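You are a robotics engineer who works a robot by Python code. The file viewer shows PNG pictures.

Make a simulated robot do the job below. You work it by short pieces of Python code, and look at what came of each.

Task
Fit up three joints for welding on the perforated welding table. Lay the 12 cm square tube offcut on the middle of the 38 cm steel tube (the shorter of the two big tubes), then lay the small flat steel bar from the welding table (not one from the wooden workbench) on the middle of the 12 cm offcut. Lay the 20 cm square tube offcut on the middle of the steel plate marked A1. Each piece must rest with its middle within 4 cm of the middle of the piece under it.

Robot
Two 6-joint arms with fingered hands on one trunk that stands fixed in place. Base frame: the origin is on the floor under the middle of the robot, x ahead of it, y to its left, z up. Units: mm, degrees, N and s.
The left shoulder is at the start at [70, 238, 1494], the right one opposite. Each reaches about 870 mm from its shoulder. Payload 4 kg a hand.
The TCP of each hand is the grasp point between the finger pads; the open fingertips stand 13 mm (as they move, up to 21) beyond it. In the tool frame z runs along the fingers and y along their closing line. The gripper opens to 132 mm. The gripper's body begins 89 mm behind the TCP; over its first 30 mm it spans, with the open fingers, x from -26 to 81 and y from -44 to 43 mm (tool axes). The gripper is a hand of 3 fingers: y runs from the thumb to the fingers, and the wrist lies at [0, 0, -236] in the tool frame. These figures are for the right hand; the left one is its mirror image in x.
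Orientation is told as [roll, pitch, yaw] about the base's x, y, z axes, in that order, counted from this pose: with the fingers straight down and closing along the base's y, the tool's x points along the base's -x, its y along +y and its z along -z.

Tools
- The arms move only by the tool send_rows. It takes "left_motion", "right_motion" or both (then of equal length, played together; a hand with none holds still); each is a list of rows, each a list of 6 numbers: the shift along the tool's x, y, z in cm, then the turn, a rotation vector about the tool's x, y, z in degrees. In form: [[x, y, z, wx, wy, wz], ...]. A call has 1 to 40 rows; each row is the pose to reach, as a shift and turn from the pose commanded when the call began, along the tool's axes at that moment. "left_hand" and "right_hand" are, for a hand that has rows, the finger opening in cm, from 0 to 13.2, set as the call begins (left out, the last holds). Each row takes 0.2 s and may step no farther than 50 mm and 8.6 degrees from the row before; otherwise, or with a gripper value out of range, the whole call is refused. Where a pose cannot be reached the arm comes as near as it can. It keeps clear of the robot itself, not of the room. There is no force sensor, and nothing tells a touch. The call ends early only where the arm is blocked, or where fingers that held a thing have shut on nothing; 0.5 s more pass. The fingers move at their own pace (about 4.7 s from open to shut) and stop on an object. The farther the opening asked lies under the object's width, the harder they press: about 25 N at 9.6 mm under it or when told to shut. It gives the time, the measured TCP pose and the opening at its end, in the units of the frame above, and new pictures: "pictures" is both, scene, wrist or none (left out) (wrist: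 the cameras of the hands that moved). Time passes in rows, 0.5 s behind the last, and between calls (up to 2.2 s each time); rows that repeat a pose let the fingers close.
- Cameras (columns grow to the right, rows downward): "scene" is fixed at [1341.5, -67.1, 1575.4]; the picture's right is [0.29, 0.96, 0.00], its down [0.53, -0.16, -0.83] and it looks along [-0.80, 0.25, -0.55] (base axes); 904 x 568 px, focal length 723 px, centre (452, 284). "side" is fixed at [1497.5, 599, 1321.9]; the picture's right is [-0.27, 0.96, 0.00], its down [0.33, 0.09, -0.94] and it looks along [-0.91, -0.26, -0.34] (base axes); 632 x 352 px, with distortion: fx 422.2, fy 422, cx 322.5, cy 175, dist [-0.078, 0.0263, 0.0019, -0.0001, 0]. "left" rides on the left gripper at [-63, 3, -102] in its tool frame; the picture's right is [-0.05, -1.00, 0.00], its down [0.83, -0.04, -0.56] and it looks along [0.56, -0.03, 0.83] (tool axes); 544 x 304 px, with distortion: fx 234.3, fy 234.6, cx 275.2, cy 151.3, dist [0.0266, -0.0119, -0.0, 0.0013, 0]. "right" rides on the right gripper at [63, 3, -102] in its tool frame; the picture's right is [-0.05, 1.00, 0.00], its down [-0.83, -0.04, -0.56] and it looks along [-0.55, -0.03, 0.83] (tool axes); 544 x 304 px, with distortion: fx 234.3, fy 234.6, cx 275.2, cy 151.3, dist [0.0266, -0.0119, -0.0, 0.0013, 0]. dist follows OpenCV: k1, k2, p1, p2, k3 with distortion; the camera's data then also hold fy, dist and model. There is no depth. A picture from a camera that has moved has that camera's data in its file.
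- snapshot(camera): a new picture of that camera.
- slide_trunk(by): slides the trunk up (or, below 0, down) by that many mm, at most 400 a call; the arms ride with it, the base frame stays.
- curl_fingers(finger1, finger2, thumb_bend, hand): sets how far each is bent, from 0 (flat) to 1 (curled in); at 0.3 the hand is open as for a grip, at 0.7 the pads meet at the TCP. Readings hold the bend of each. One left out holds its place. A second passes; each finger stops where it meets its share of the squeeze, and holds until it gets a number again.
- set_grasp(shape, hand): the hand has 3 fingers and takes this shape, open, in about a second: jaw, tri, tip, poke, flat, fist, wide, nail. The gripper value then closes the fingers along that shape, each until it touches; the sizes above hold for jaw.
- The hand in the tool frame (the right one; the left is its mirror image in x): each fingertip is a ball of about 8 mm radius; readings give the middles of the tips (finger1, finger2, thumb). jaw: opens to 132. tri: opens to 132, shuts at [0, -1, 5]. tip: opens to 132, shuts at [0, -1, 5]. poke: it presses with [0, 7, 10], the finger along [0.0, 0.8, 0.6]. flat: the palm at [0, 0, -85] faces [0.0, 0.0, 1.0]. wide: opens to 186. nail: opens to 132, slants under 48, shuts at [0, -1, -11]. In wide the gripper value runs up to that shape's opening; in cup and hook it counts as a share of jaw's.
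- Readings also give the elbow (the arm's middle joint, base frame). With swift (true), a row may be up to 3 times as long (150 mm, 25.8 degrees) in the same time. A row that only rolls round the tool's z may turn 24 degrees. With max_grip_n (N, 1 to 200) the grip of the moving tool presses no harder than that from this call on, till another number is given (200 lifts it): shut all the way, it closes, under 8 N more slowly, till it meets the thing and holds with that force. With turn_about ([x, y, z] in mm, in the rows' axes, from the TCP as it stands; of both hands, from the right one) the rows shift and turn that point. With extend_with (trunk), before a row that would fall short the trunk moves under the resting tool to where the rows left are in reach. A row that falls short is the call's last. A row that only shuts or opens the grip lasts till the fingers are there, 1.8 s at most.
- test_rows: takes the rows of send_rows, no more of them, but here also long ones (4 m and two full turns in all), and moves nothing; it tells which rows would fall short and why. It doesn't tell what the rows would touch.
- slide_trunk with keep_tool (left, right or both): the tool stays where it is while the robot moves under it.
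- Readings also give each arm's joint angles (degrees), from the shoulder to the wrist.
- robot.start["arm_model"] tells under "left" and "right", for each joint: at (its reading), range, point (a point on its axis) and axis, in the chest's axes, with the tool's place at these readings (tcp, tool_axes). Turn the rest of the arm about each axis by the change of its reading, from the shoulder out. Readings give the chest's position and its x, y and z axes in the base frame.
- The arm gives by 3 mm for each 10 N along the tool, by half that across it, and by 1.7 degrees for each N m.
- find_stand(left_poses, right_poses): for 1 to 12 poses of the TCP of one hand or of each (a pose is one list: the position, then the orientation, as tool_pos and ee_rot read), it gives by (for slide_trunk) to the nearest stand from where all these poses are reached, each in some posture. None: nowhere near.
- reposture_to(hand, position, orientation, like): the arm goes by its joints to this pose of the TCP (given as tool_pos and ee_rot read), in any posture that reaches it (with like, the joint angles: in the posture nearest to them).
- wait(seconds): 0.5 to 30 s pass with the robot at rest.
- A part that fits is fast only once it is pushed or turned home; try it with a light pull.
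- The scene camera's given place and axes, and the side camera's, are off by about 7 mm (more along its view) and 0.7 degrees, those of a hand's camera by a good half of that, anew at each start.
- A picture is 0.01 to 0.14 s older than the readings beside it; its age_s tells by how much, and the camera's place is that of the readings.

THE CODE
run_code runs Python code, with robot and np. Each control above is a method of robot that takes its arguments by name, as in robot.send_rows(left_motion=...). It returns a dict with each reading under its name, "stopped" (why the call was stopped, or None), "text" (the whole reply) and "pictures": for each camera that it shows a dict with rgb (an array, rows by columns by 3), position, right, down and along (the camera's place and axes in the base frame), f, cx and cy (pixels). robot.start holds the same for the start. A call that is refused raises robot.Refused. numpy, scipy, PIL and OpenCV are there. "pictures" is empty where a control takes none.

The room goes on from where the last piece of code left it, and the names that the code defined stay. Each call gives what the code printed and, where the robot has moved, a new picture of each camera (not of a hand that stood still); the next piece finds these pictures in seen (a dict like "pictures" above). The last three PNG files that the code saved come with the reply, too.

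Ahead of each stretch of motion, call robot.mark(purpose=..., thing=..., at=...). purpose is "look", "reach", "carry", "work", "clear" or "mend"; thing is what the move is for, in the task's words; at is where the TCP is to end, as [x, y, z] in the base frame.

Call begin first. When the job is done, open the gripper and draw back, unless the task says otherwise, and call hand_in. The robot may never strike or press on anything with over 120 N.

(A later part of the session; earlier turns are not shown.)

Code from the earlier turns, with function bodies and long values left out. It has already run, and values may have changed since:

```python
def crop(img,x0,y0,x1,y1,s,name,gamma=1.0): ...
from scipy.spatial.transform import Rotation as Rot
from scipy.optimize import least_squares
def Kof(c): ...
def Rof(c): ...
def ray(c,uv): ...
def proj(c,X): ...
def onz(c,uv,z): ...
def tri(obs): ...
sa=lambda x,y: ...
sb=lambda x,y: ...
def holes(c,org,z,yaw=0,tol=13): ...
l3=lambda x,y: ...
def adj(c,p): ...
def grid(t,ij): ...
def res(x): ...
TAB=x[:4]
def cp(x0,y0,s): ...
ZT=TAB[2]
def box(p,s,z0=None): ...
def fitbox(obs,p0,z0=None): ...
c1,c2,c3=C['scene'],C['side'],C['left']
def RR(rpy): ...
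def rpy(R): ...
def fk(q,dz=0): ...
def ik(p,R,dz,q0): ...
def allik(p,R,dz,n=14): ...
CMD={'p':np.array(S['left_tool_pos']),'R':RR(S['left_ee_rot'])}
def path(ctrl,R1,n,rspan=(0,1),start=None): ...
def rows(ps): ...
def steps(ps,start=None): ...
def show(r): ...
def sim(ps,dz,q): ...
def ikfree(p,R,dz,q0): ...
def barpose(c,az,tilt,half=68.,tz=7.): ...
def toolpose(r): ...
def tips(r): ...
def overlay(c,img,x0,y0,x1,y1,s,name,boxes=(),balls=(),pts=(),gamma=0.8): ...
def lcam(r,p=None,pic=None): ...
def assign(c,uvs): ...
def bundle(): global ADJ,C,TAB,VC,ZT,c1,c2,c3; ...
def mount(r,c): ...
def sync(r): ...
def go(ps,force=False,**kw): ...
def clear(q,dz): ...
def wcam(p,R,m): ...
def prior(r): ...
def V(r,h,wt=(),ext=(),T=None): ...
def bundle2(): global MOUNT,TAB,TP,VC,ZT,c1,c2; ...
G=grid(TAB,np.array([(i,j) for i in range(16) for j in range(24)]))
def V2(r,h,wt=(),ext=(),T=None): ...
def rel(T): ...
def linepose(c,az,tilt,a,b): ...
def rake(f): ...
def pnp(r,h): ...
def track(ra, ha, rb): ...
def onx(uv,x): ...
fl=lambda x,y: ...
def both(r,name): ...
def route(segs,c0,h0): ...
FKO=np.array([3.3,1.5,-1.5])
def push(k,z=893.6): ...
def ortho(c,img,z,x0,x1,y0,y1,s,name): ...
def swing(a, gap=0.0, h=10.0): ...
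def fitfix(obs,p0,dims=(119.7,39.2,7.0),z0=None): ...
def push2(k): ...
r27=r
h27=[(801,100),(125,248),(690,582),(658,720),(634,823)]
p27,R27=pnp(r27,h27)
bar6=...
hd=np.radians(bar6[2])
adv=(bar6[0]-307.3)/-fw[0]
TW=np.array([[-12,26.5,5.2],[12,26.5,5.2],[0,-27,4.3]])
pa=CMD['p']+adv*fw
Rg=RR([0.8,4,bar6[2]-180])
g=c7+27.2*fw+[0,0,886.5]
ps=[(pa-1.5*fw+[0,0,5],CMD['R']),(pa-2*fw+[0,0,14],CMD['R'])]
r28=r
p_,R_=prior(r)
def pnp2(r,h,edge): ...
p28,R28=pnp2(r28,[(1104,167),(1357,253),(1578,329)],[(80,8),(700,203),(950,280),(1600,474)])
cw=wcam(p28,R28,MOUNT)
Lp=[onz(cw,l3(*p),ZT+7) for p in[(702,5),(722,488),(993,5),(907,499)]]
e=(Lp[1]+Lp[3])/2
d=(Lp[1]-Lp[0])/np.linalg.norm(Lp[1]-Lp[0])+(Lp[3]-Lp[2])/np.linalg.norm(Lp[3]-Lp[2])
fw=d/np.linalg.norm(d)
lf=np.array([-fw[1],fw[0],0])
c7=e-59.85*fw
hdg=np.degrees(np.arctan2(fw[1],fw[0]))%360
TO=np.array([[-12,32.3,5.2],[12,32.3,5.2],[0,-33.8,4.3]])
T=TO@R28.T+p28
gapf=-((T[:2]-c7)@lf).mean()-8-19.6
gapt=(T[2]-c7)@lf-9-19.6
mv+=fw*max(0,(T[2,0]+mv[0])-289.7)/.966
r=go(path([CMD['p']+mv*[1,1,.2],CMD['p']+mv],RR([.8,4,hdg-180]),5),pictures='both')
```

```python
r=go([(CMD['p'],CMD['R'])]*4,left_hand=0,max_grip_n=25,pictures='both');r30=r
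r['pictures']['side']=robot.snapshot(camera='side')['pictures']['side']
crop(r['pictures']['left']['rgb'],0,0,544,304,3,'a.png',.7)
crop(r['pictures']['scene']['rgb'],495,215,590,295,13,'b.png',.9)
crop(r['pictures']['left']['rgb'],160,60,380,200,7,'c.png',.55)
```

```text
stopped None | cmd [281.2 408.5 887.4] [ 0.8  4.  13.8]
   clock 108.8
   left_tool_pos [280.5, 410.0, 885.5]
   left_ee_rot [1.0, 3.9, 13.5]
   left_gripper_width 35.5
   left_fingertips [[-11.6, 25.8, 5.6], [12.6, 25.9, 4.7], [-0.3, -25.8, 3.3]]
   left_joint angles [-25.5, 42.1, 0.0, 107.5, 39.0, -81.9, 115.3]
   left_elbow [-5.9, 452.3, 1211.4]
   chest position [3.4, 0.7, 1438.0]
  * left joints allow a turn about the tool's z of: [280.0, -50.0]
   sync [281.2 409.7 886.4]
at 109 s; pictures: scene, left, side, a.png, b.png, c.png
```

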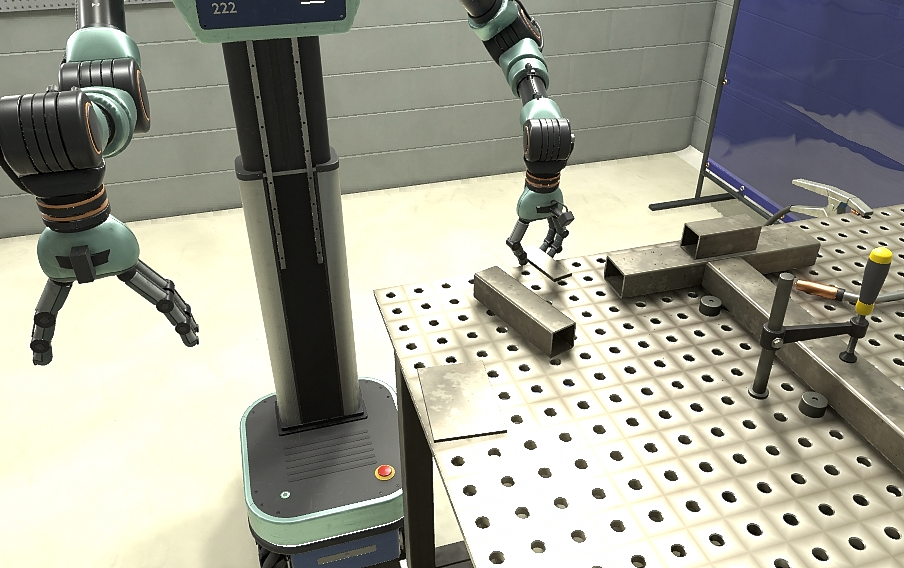

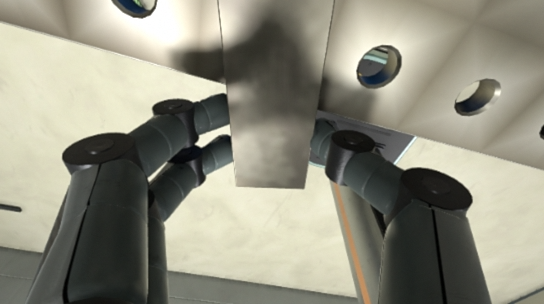

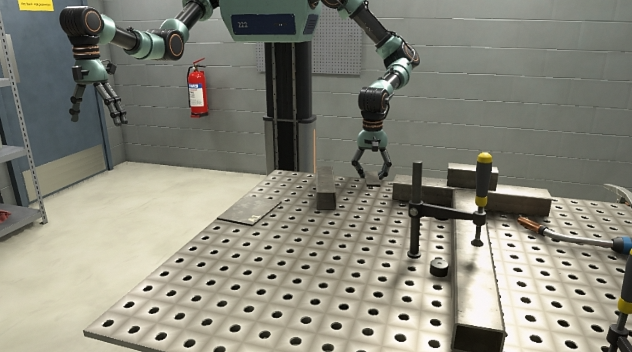

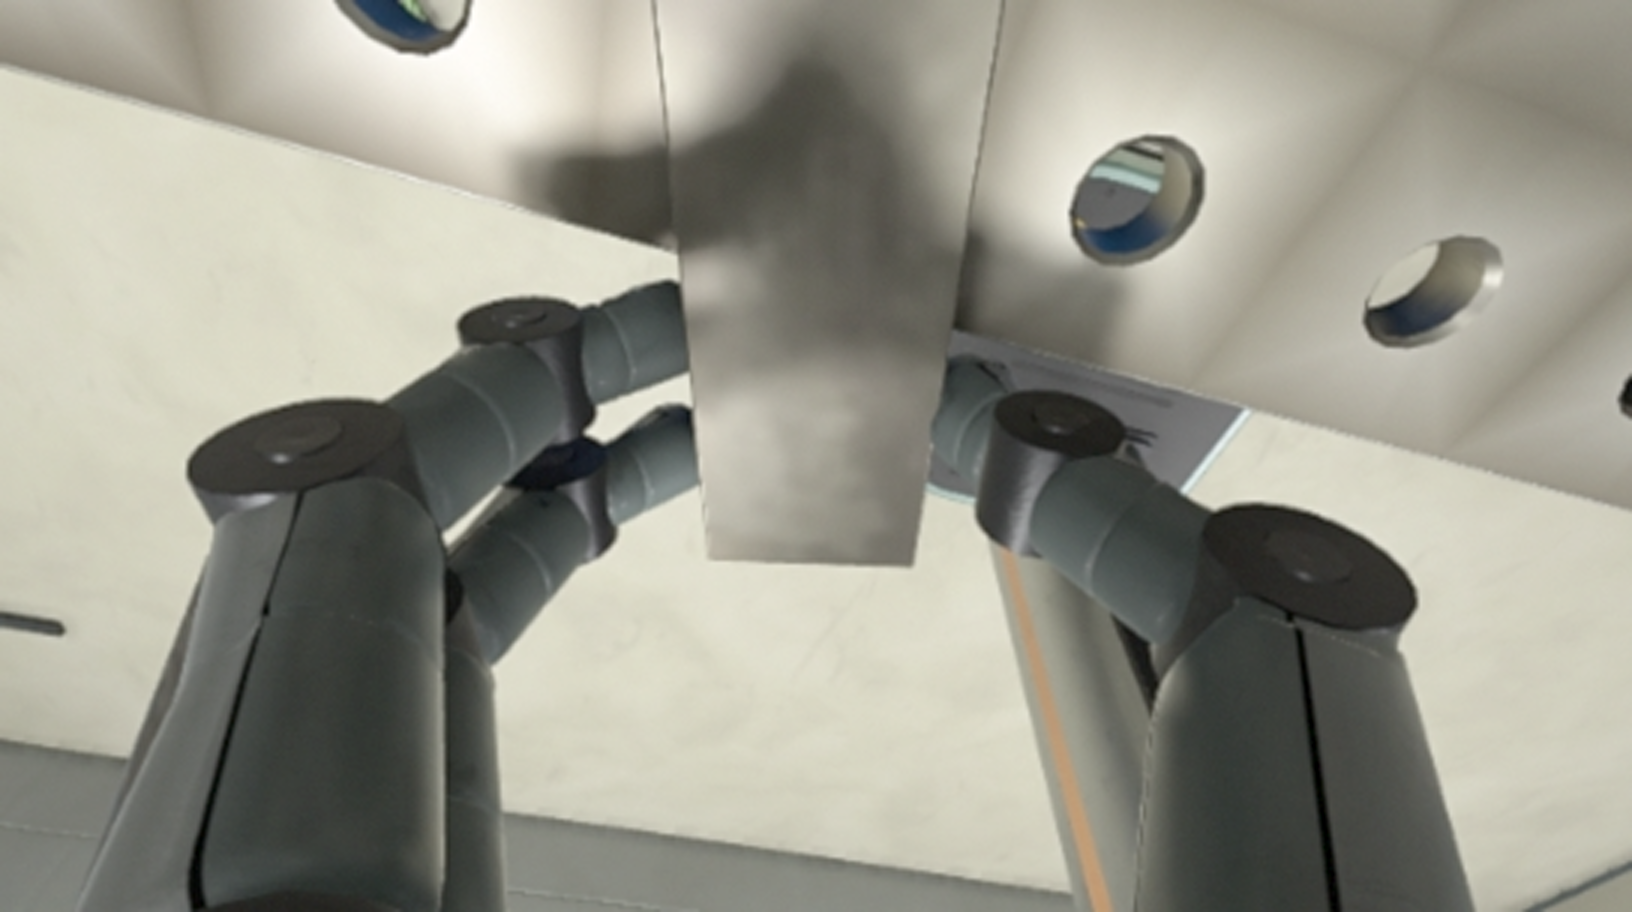

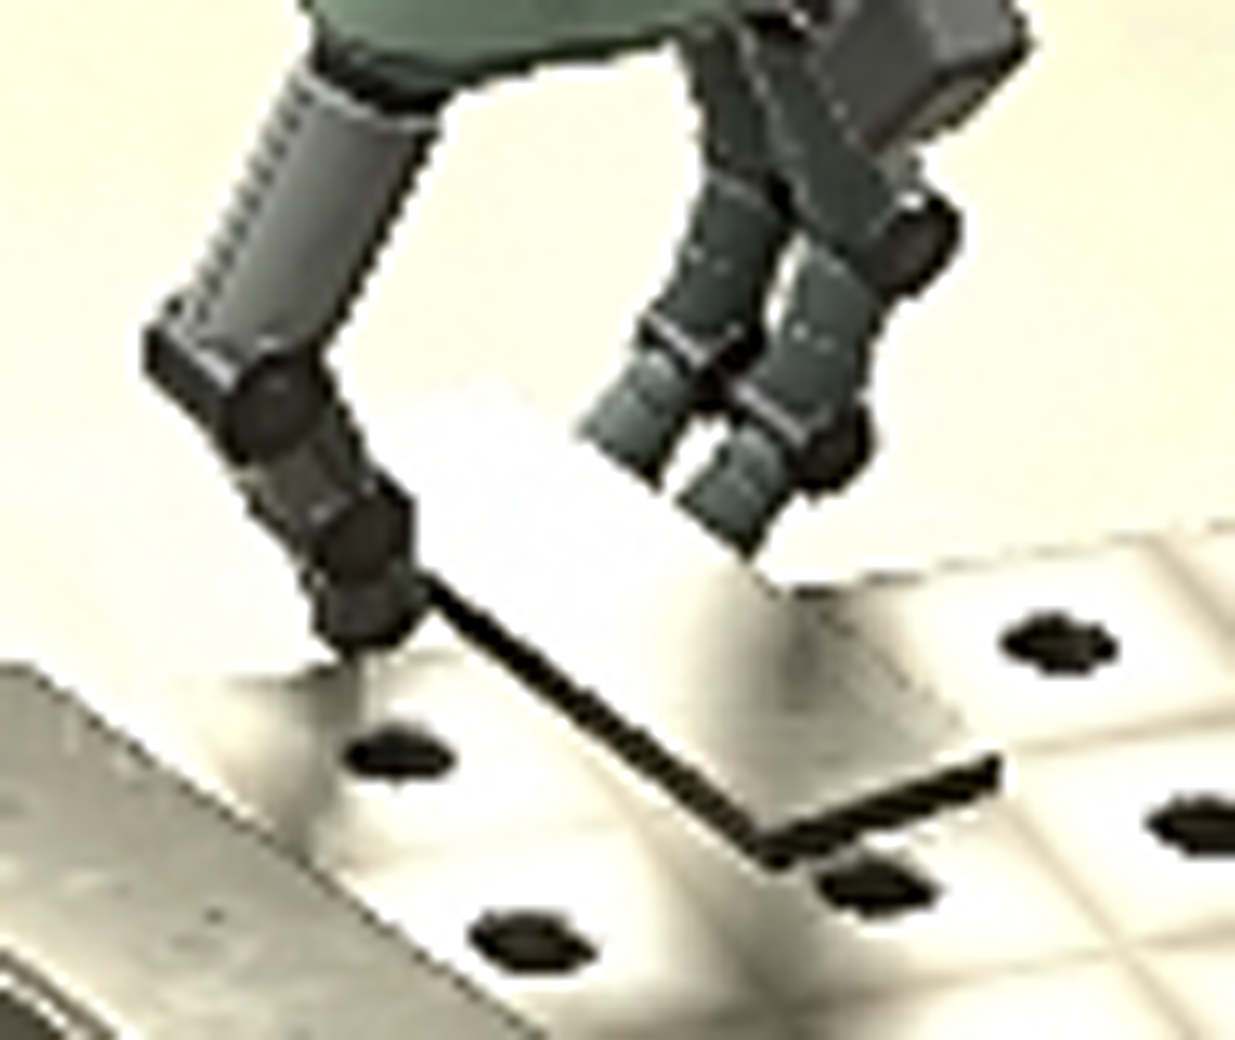

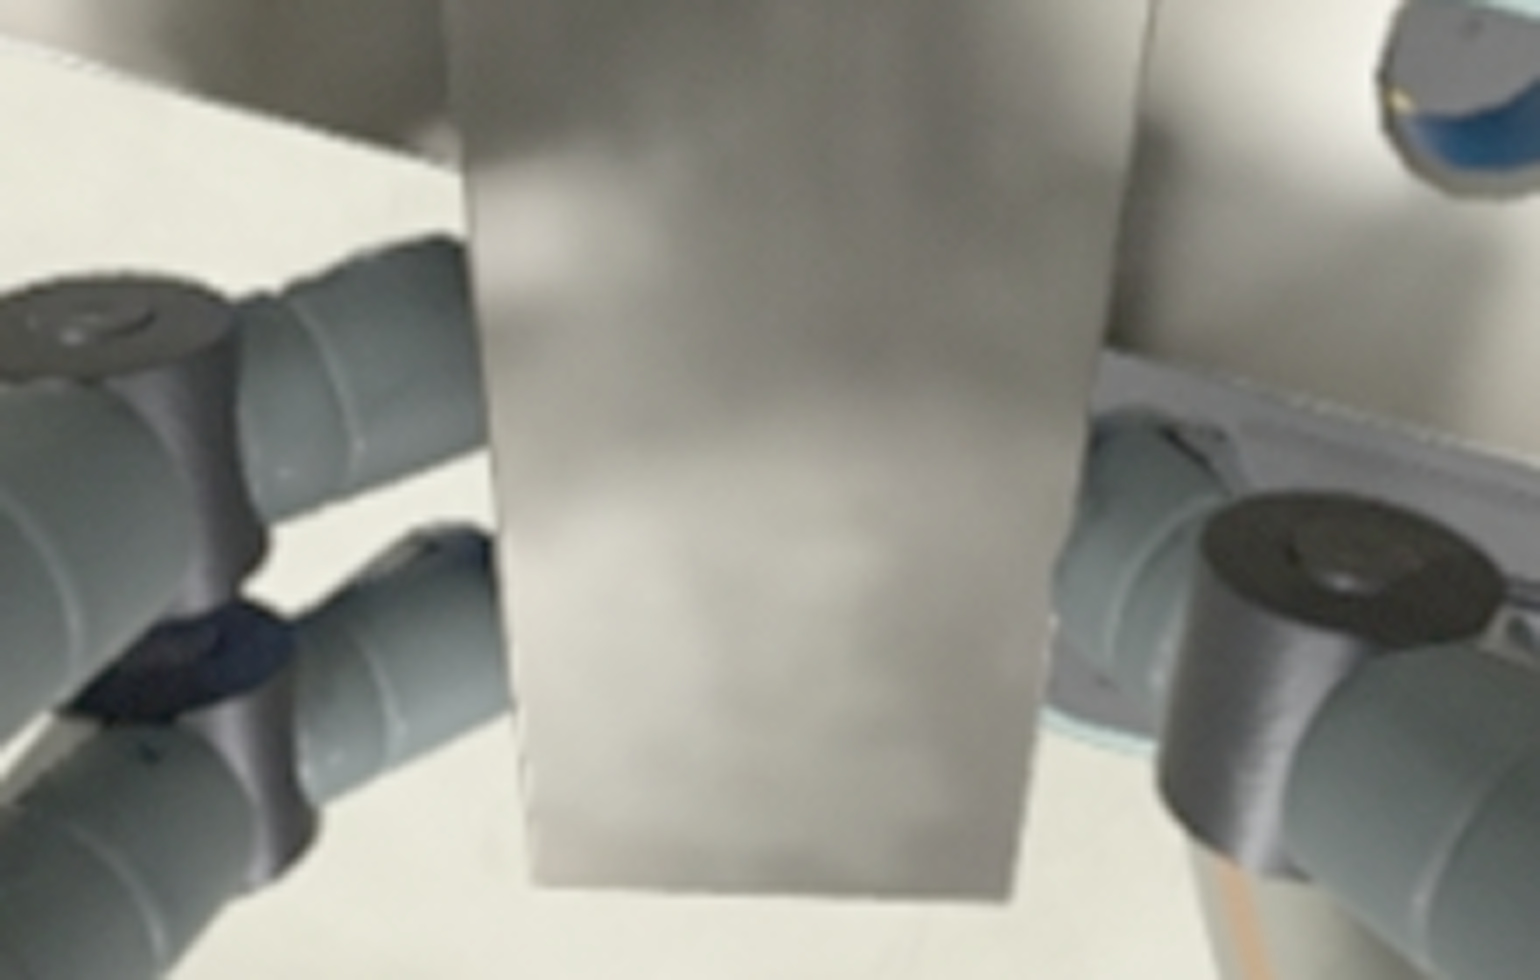

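```python
gbar,Rgb=CMD['p'].copy(),CMD['R'].copy()
robot.mark(purpose='carry',thing='small flat steel bar',at=[433,663,990])
r=go(path([gbar+[0,0,24],gbar-15*fw+[0,0,30],gbar-48*fw+[0,0,36]],Rgb,9),pictures='both');r31=r
r['pictures']['side']=robot.snapshot(camera='side')['pictures']['side']
crop(r['pictures']['scene']['rgb'],505,205,600,285,13,'b.png',.9)
crop(r['pictures']['left']['rgb'],160,60,380,200,7,'c.png',.55)
crop(r['pictures']['side']['rgb'],430,150,520,205,14,'a.png',.8)
```

```text
stopped None | cmd [327.8 419.9 923.4] [ 0.8  4.  13.8]
   clock 111.1
   left_tool_pos [328.1, 421.5, 922.8]
   left_ee_rot [0.7, 4.0, 13.6]
   left_gripper_width 35.1
   left_fingertips [[-11.6, 25.8, 5.6], [12.6, 25.9, 4.7], [-0.3, -25.8, 3.3]]
   left_joint angles [-17.3, 44.5, 0.0, 106.3, 43.3, -88.3, 114.8]
   left_elbow [31.3, 464.2, 1211.7]
   chest position [3.7, 0.9, 1438.0]
  * left joints allow a turn about the tool's z of: [280.0, -50.0]
   sync [327.9 421.  922.4]
at 111 s; pictures: scene, left, side, b.png, c.png, a.png
```

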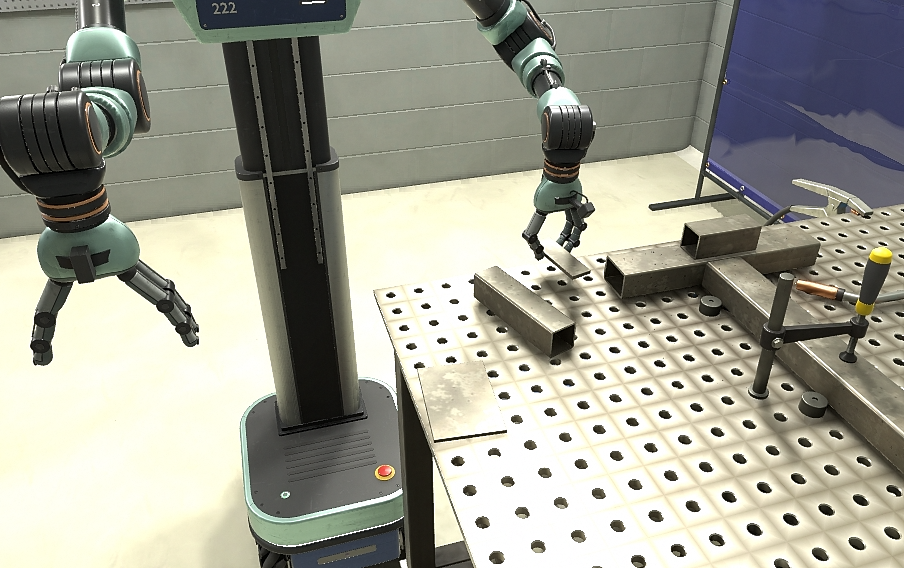

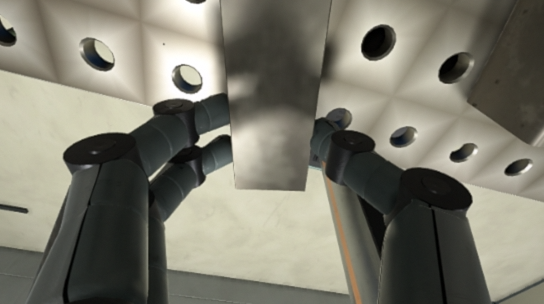

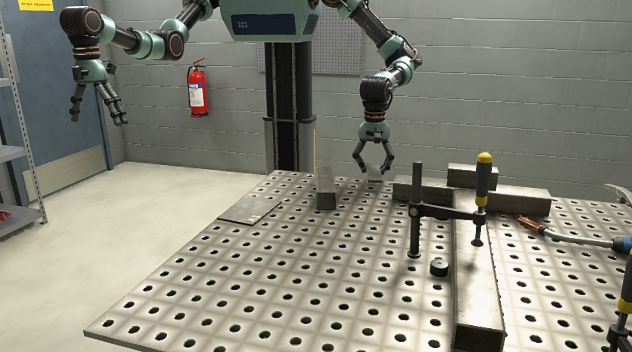

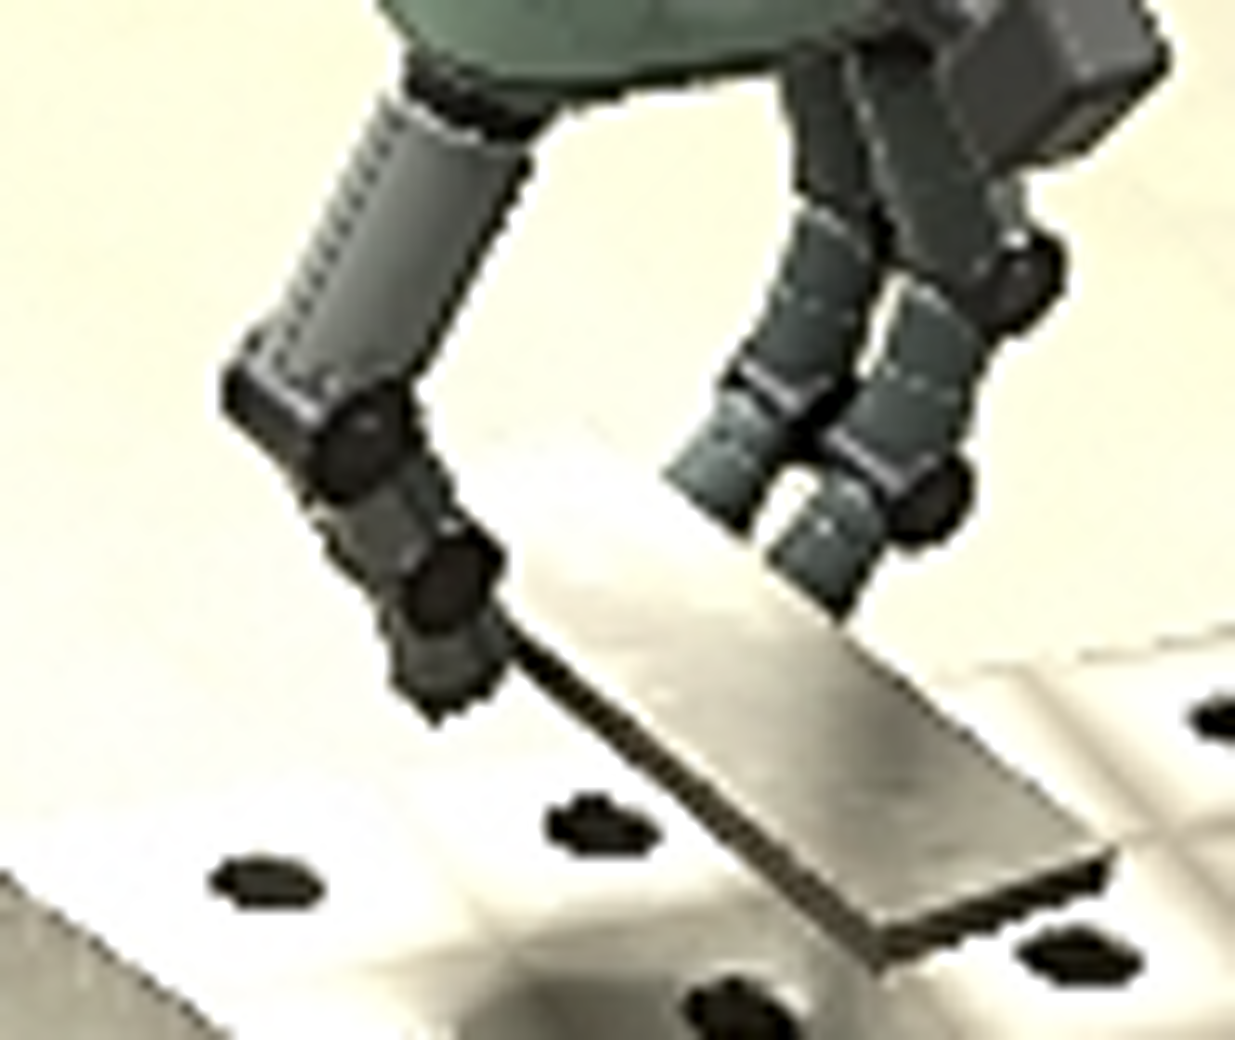

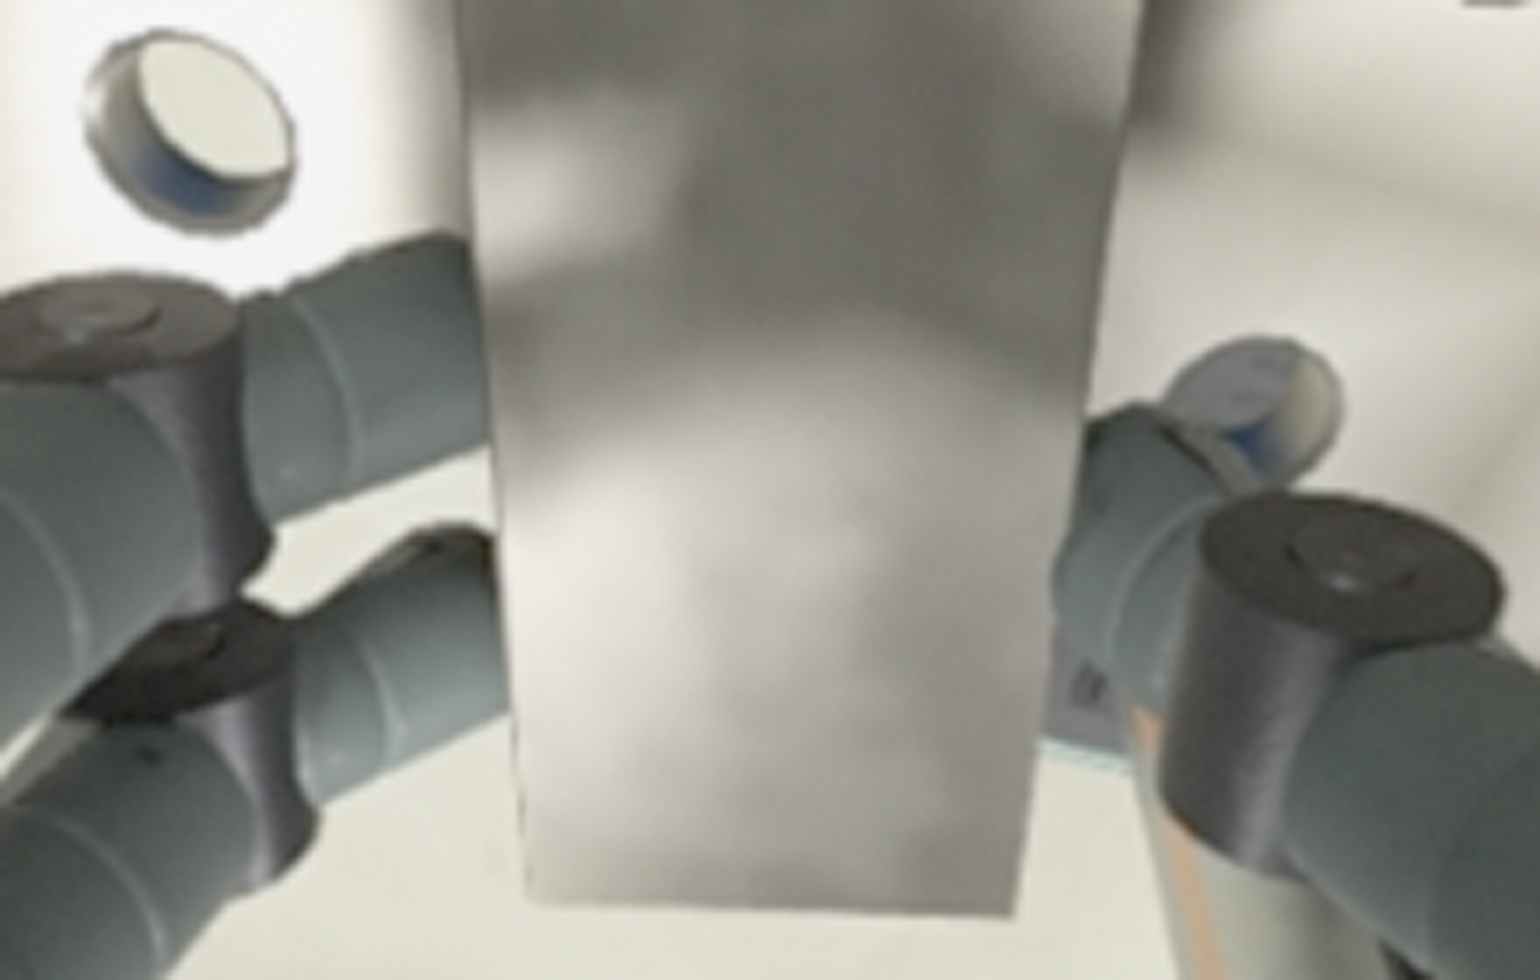

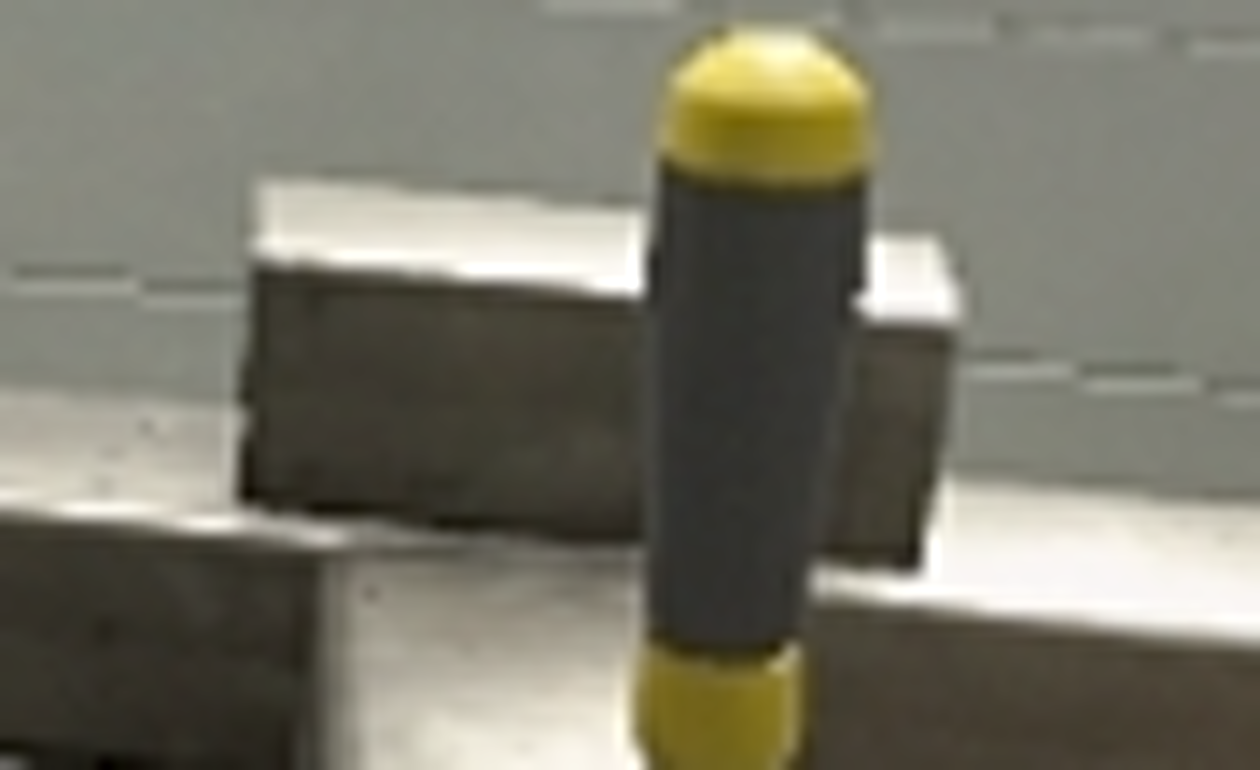

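```python
O=cp(660,195,10);O2=cp(430,150,14)
f=least_squares(lambda p:np.concatenate([proj(c,box([*p[:3],119.5,47,47],s,p[3]))[0]-uv for c,s,uv in[(c1,(-1,1,1),O(243,288)),(c1,(-1,-1,1),O(398,410)),(c1,(1,-1,1),O(1012,308)),(c1,(-1,-1,0),O(355,648)),(c1,(1,-1,0),O(955,545)),(c1,(-1,1,0),O(198,522)),(c2,(-1,1,1),O2(258,180)),(c2,(-1,-1,1),O2(252,260)),(c2,(1,-1,1),O2(962,322)),(c2,(1,1,1),O2(935,236)),(c2,(-1,-1,0),O2(237,503)),(c2,(1,-1,0),O2(922,570))]]),[433,690,90,933]);print(f.x,np.abs(f.fun).max());top12=f.x
Q=cp(505,205,13);W=cp(160,60,7)
h31=[(293,163),(562,236),(1135,128),(1370,204),(1211,411),(1390,459),(1557,502)]
p31,R31=pnp(r31,h31);cw=wcam(p31,R31,MOUNT);print(p31-CMD['p'])
def pose6(obs,p0):
    X=lambda p,s:Rot.from_euler('xyz',p[3:],degrees=True).apply([s[0]*59.85,s[1]*19.6,s[2]*7])+p[:3]
    f=least_squares(lambda p:np.r_[np.concatenate([proj(c,X(p,s))[0]-uv for c,s,uv in obs]),p[3]/3],p0);print(f.x,np.abs(f.fun).max());return f.x
b31=pose6([(c1,(1,-1,1),Q(882,935)),(c1,(1,-1,0),Q(876,972)),(c1,(1,1,1),Q(1116,850)),(c1,(1,1,0),Q(1108,888)),(cw,(-1,1,1),W(527,902)),(cw,(-1,-1,1),W(1014,918))],[353,427,913,0,4,14])
print('bar in tool',R31.T@(b31[:3]-p31))
```

```text
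[431.  690.6  90.2 938.5] 0.7039150956298386
pnp [-1.6 -0.3 -0.2  0.1  0.  -0.1] res 1.0556336004952702
[-2.   0.7 -1.2]
[352.4 427.6 916.9   0.2   4.5  13.8] 0.30210429595410915
bar in tool [-27.8   0.6   3.4]
at 111 s; pictures: none, as the robot has not moved
```

```python
bt=R31.T@(b31[:3]-p31)
Rp=RR([.8,4.3,90.2]);pp=np.array([432,688.5,ZT+104.5+5.0])-Rp@bt-np.array([-1.0,0.7,-1.2]);print(pp)
ps=path([CMD['p']+[25,10,80],[390,540,1035],pp+[0,-15,42],pp+[0,0,16]],Rp,20,(.15,.95));print(steps(ps))
q=sim(ps[::3],-55,r31['left_joint angles'])
print(np.array([p+R@(bt+[-60,20,0]) for p,R in ps])[::2])
robot.mark(purpose='carry',thing='small flat steel bar',at=pp.tolist())
r=go(ps,pictures='both');r32=r
r['pictures']['side']=robot.snapshot(camera='side')['pictures']['side']
crop(r['pictures']['left']['rgb'],0,0,544,304,3,'a.png',.7)
crop(r['pictures']['scene']['rgb'],660,175,790,275,10,'b.png',.8)
crop(r['pictures']['side']['rgb'],430,135,520,205,14,'c.png',.8)
```

```text
[433.7 660.3 996.4]
(np.float64(25.537528354568998), np.float64(7.469895146965197))
[328.4 420.2 925.3] [-16.1  44.1   0.  105.6  43.  -89.3 114.5] e0.0 [  34.4  459.6 1208.7]
[337.4 425.6 952.5] [-14.9  48.4   0.  107.6  47.4 -91.  116.8] e0.0 [  43.5  476.3 1224.8]
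[357.3 451.4 999.8] [-12.2  58.5   0.  107.   58.6 -90.6 129.9] e0.0 [  63.3  510.  1268.3]
[ 381.8  514.8 1026.8] [ -7.7  65.6   0.   96.1  67.8 -88.  142.6] e0.0 [  81.4  528.6 1303. ]
[ 408.   583.3 1036.3] [  4.4  61.9   0.   79.   64.8 -92.  149.2] e0.0 [ 110.9  519.5 1290.2]
[ 428.5  636.9 1031.1] [ 18.7  56.2   0.   60.4  55.3 -93.8 151.7] e0.0 [ 154.9  503.1 1279.1]
[ 433.7  659.3 1014.1] [ 26.   53.1   0.   48.9  49.2 -91.5 148.4] e0.0 [ 180.6  493.  1278.4]
[[ 408.3  461.   916.1]
 [ 413.1  463.5  931. ]
 [ 422.8  471.5  958.2]
 [ 427.2  507.7  990.5]
 [ 427.5  563.  1011.6]
 [ 424.1  621.5 1021.9]
 [ 420.2  672.2 1026.7]
 [ 416.6  711.1 1025.5]
 [ 411.6  735.8 1015.6]
 [ 412.8  746.5 1004.5]]
stopped None | cmd [ 433.7  660.3 1012.4] [ 0.8  4.3 90.2]
   clock 116.2
   left_tool_pos [435.3, 658.7, 1012.3]
   left_ee_rot [0.7, 4.5, 90.1]
   left_gripper_width 35.1
   left_fingertips [[-11.6, 25.8, 5.6], [12.6, 25.9, 4.7], [-0.3, -25.8, 3.3]]
   left_joint angles [23.6, 54.1, 0.0, 51.3, 51.4, -91.2, 149.7]
   left_elbow [170.4, 497.0, 1277.5]
   chest position [4.6, 3.6, 1438.1]
  * left joints allow a turn about the tool's z of: [320.0, -20.0]
   sync [ 433.7  660.6 1012.1]
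at 116 s; pictures: scene, left, side, a.png, b.png, c.png
```

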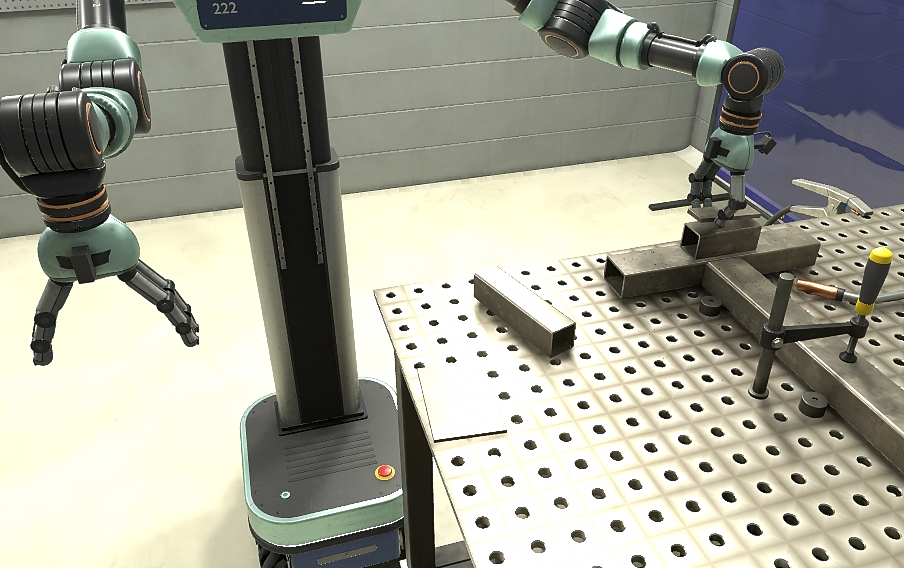

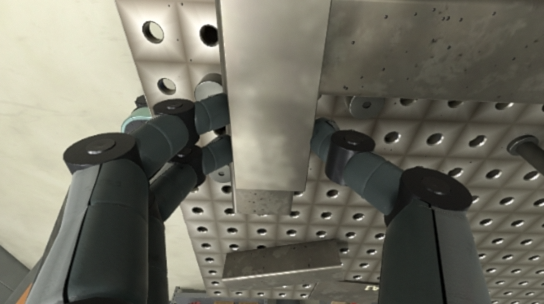

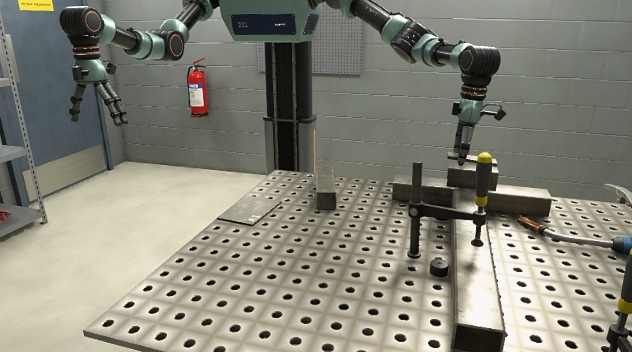

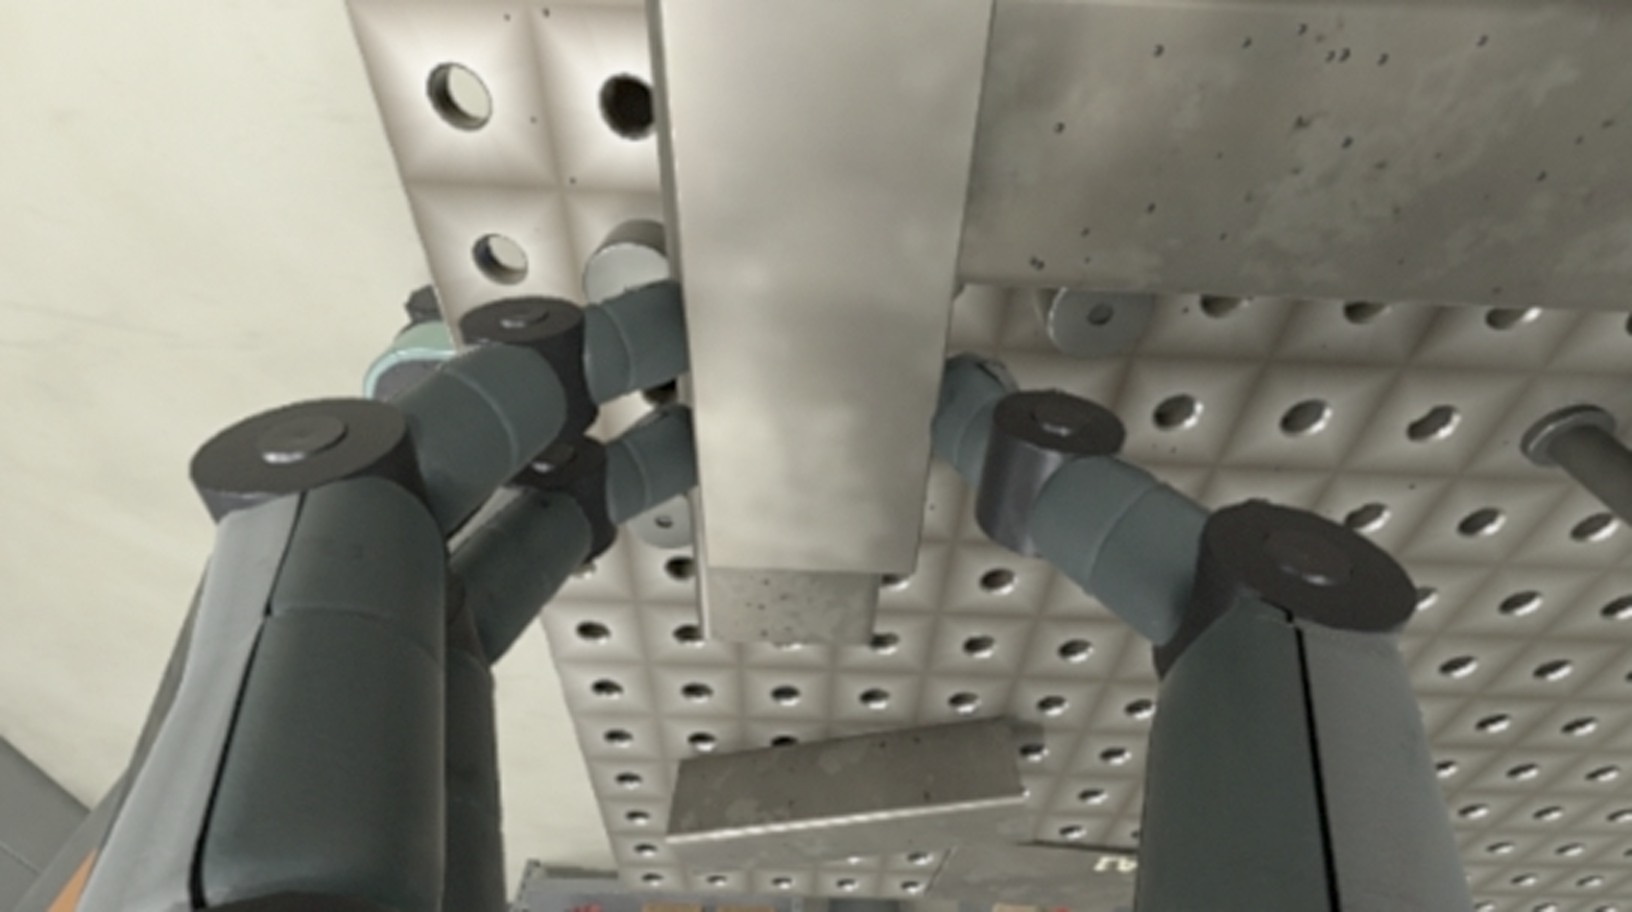

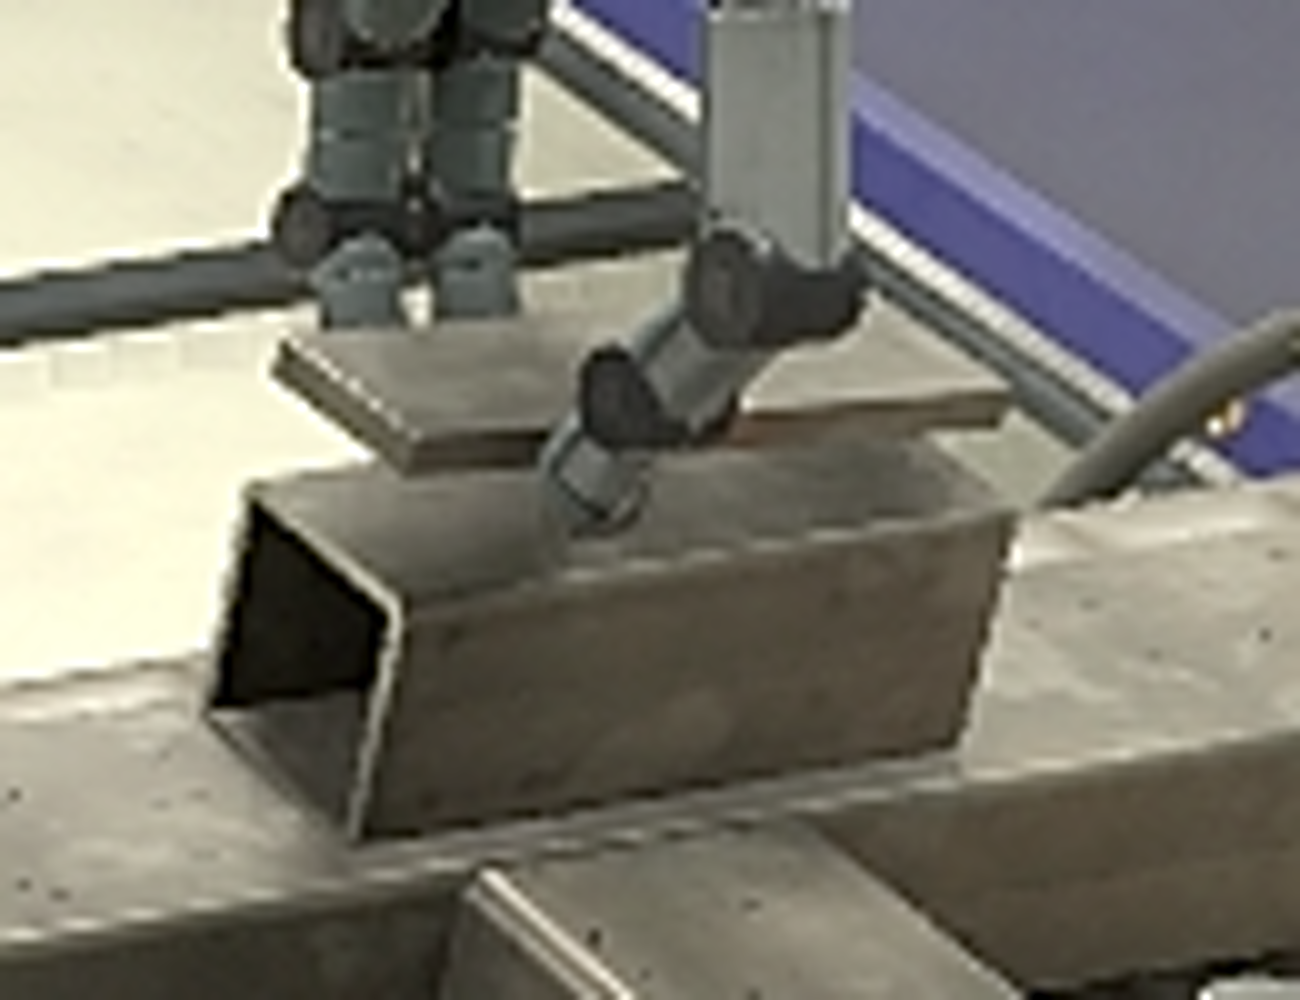

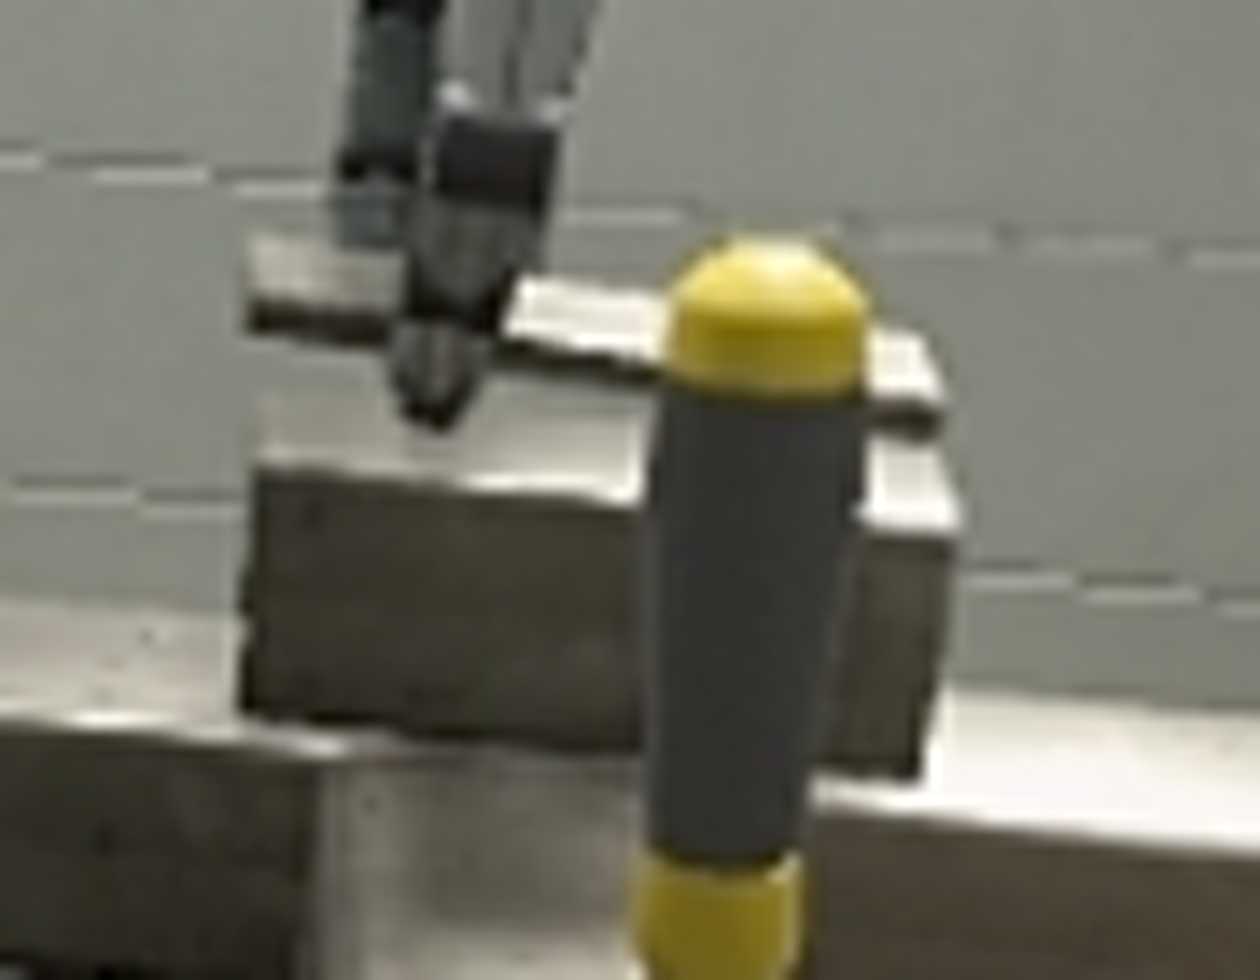

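```python
print(CMD, rpy(CMD['R']))
rs=robot.snapshot(camera='scene'); rd=robot.snapshot(camera='side'); rl=robot.snapshot(camera='left')
print(rl['text'][:2500])
from PIL import Image
Image.fromarray(rs['pictures']['scene']['rgb']).save('a.png')
Image.fromarray(rd['pictures']['side']['rgb']).resize((1264,704),Image.LANCZOS).save('b.png')
Image.fromarray(rl['pictures']['left']['rgb']).resize((1088,608),Image.LANCZOS).save('c.png')
```

```text
{'p': array([ 433.7,  660.3, 1012.4]), 'R': array([[ 0. , -1. , -0. ],
       [-1. , -0. , -0.1],
       [ 0.1,  0. , -1. ]])} [ 0.8  4.3 90.2]
taken
at 116 s; pictures: a.png, b.png, c.png
```

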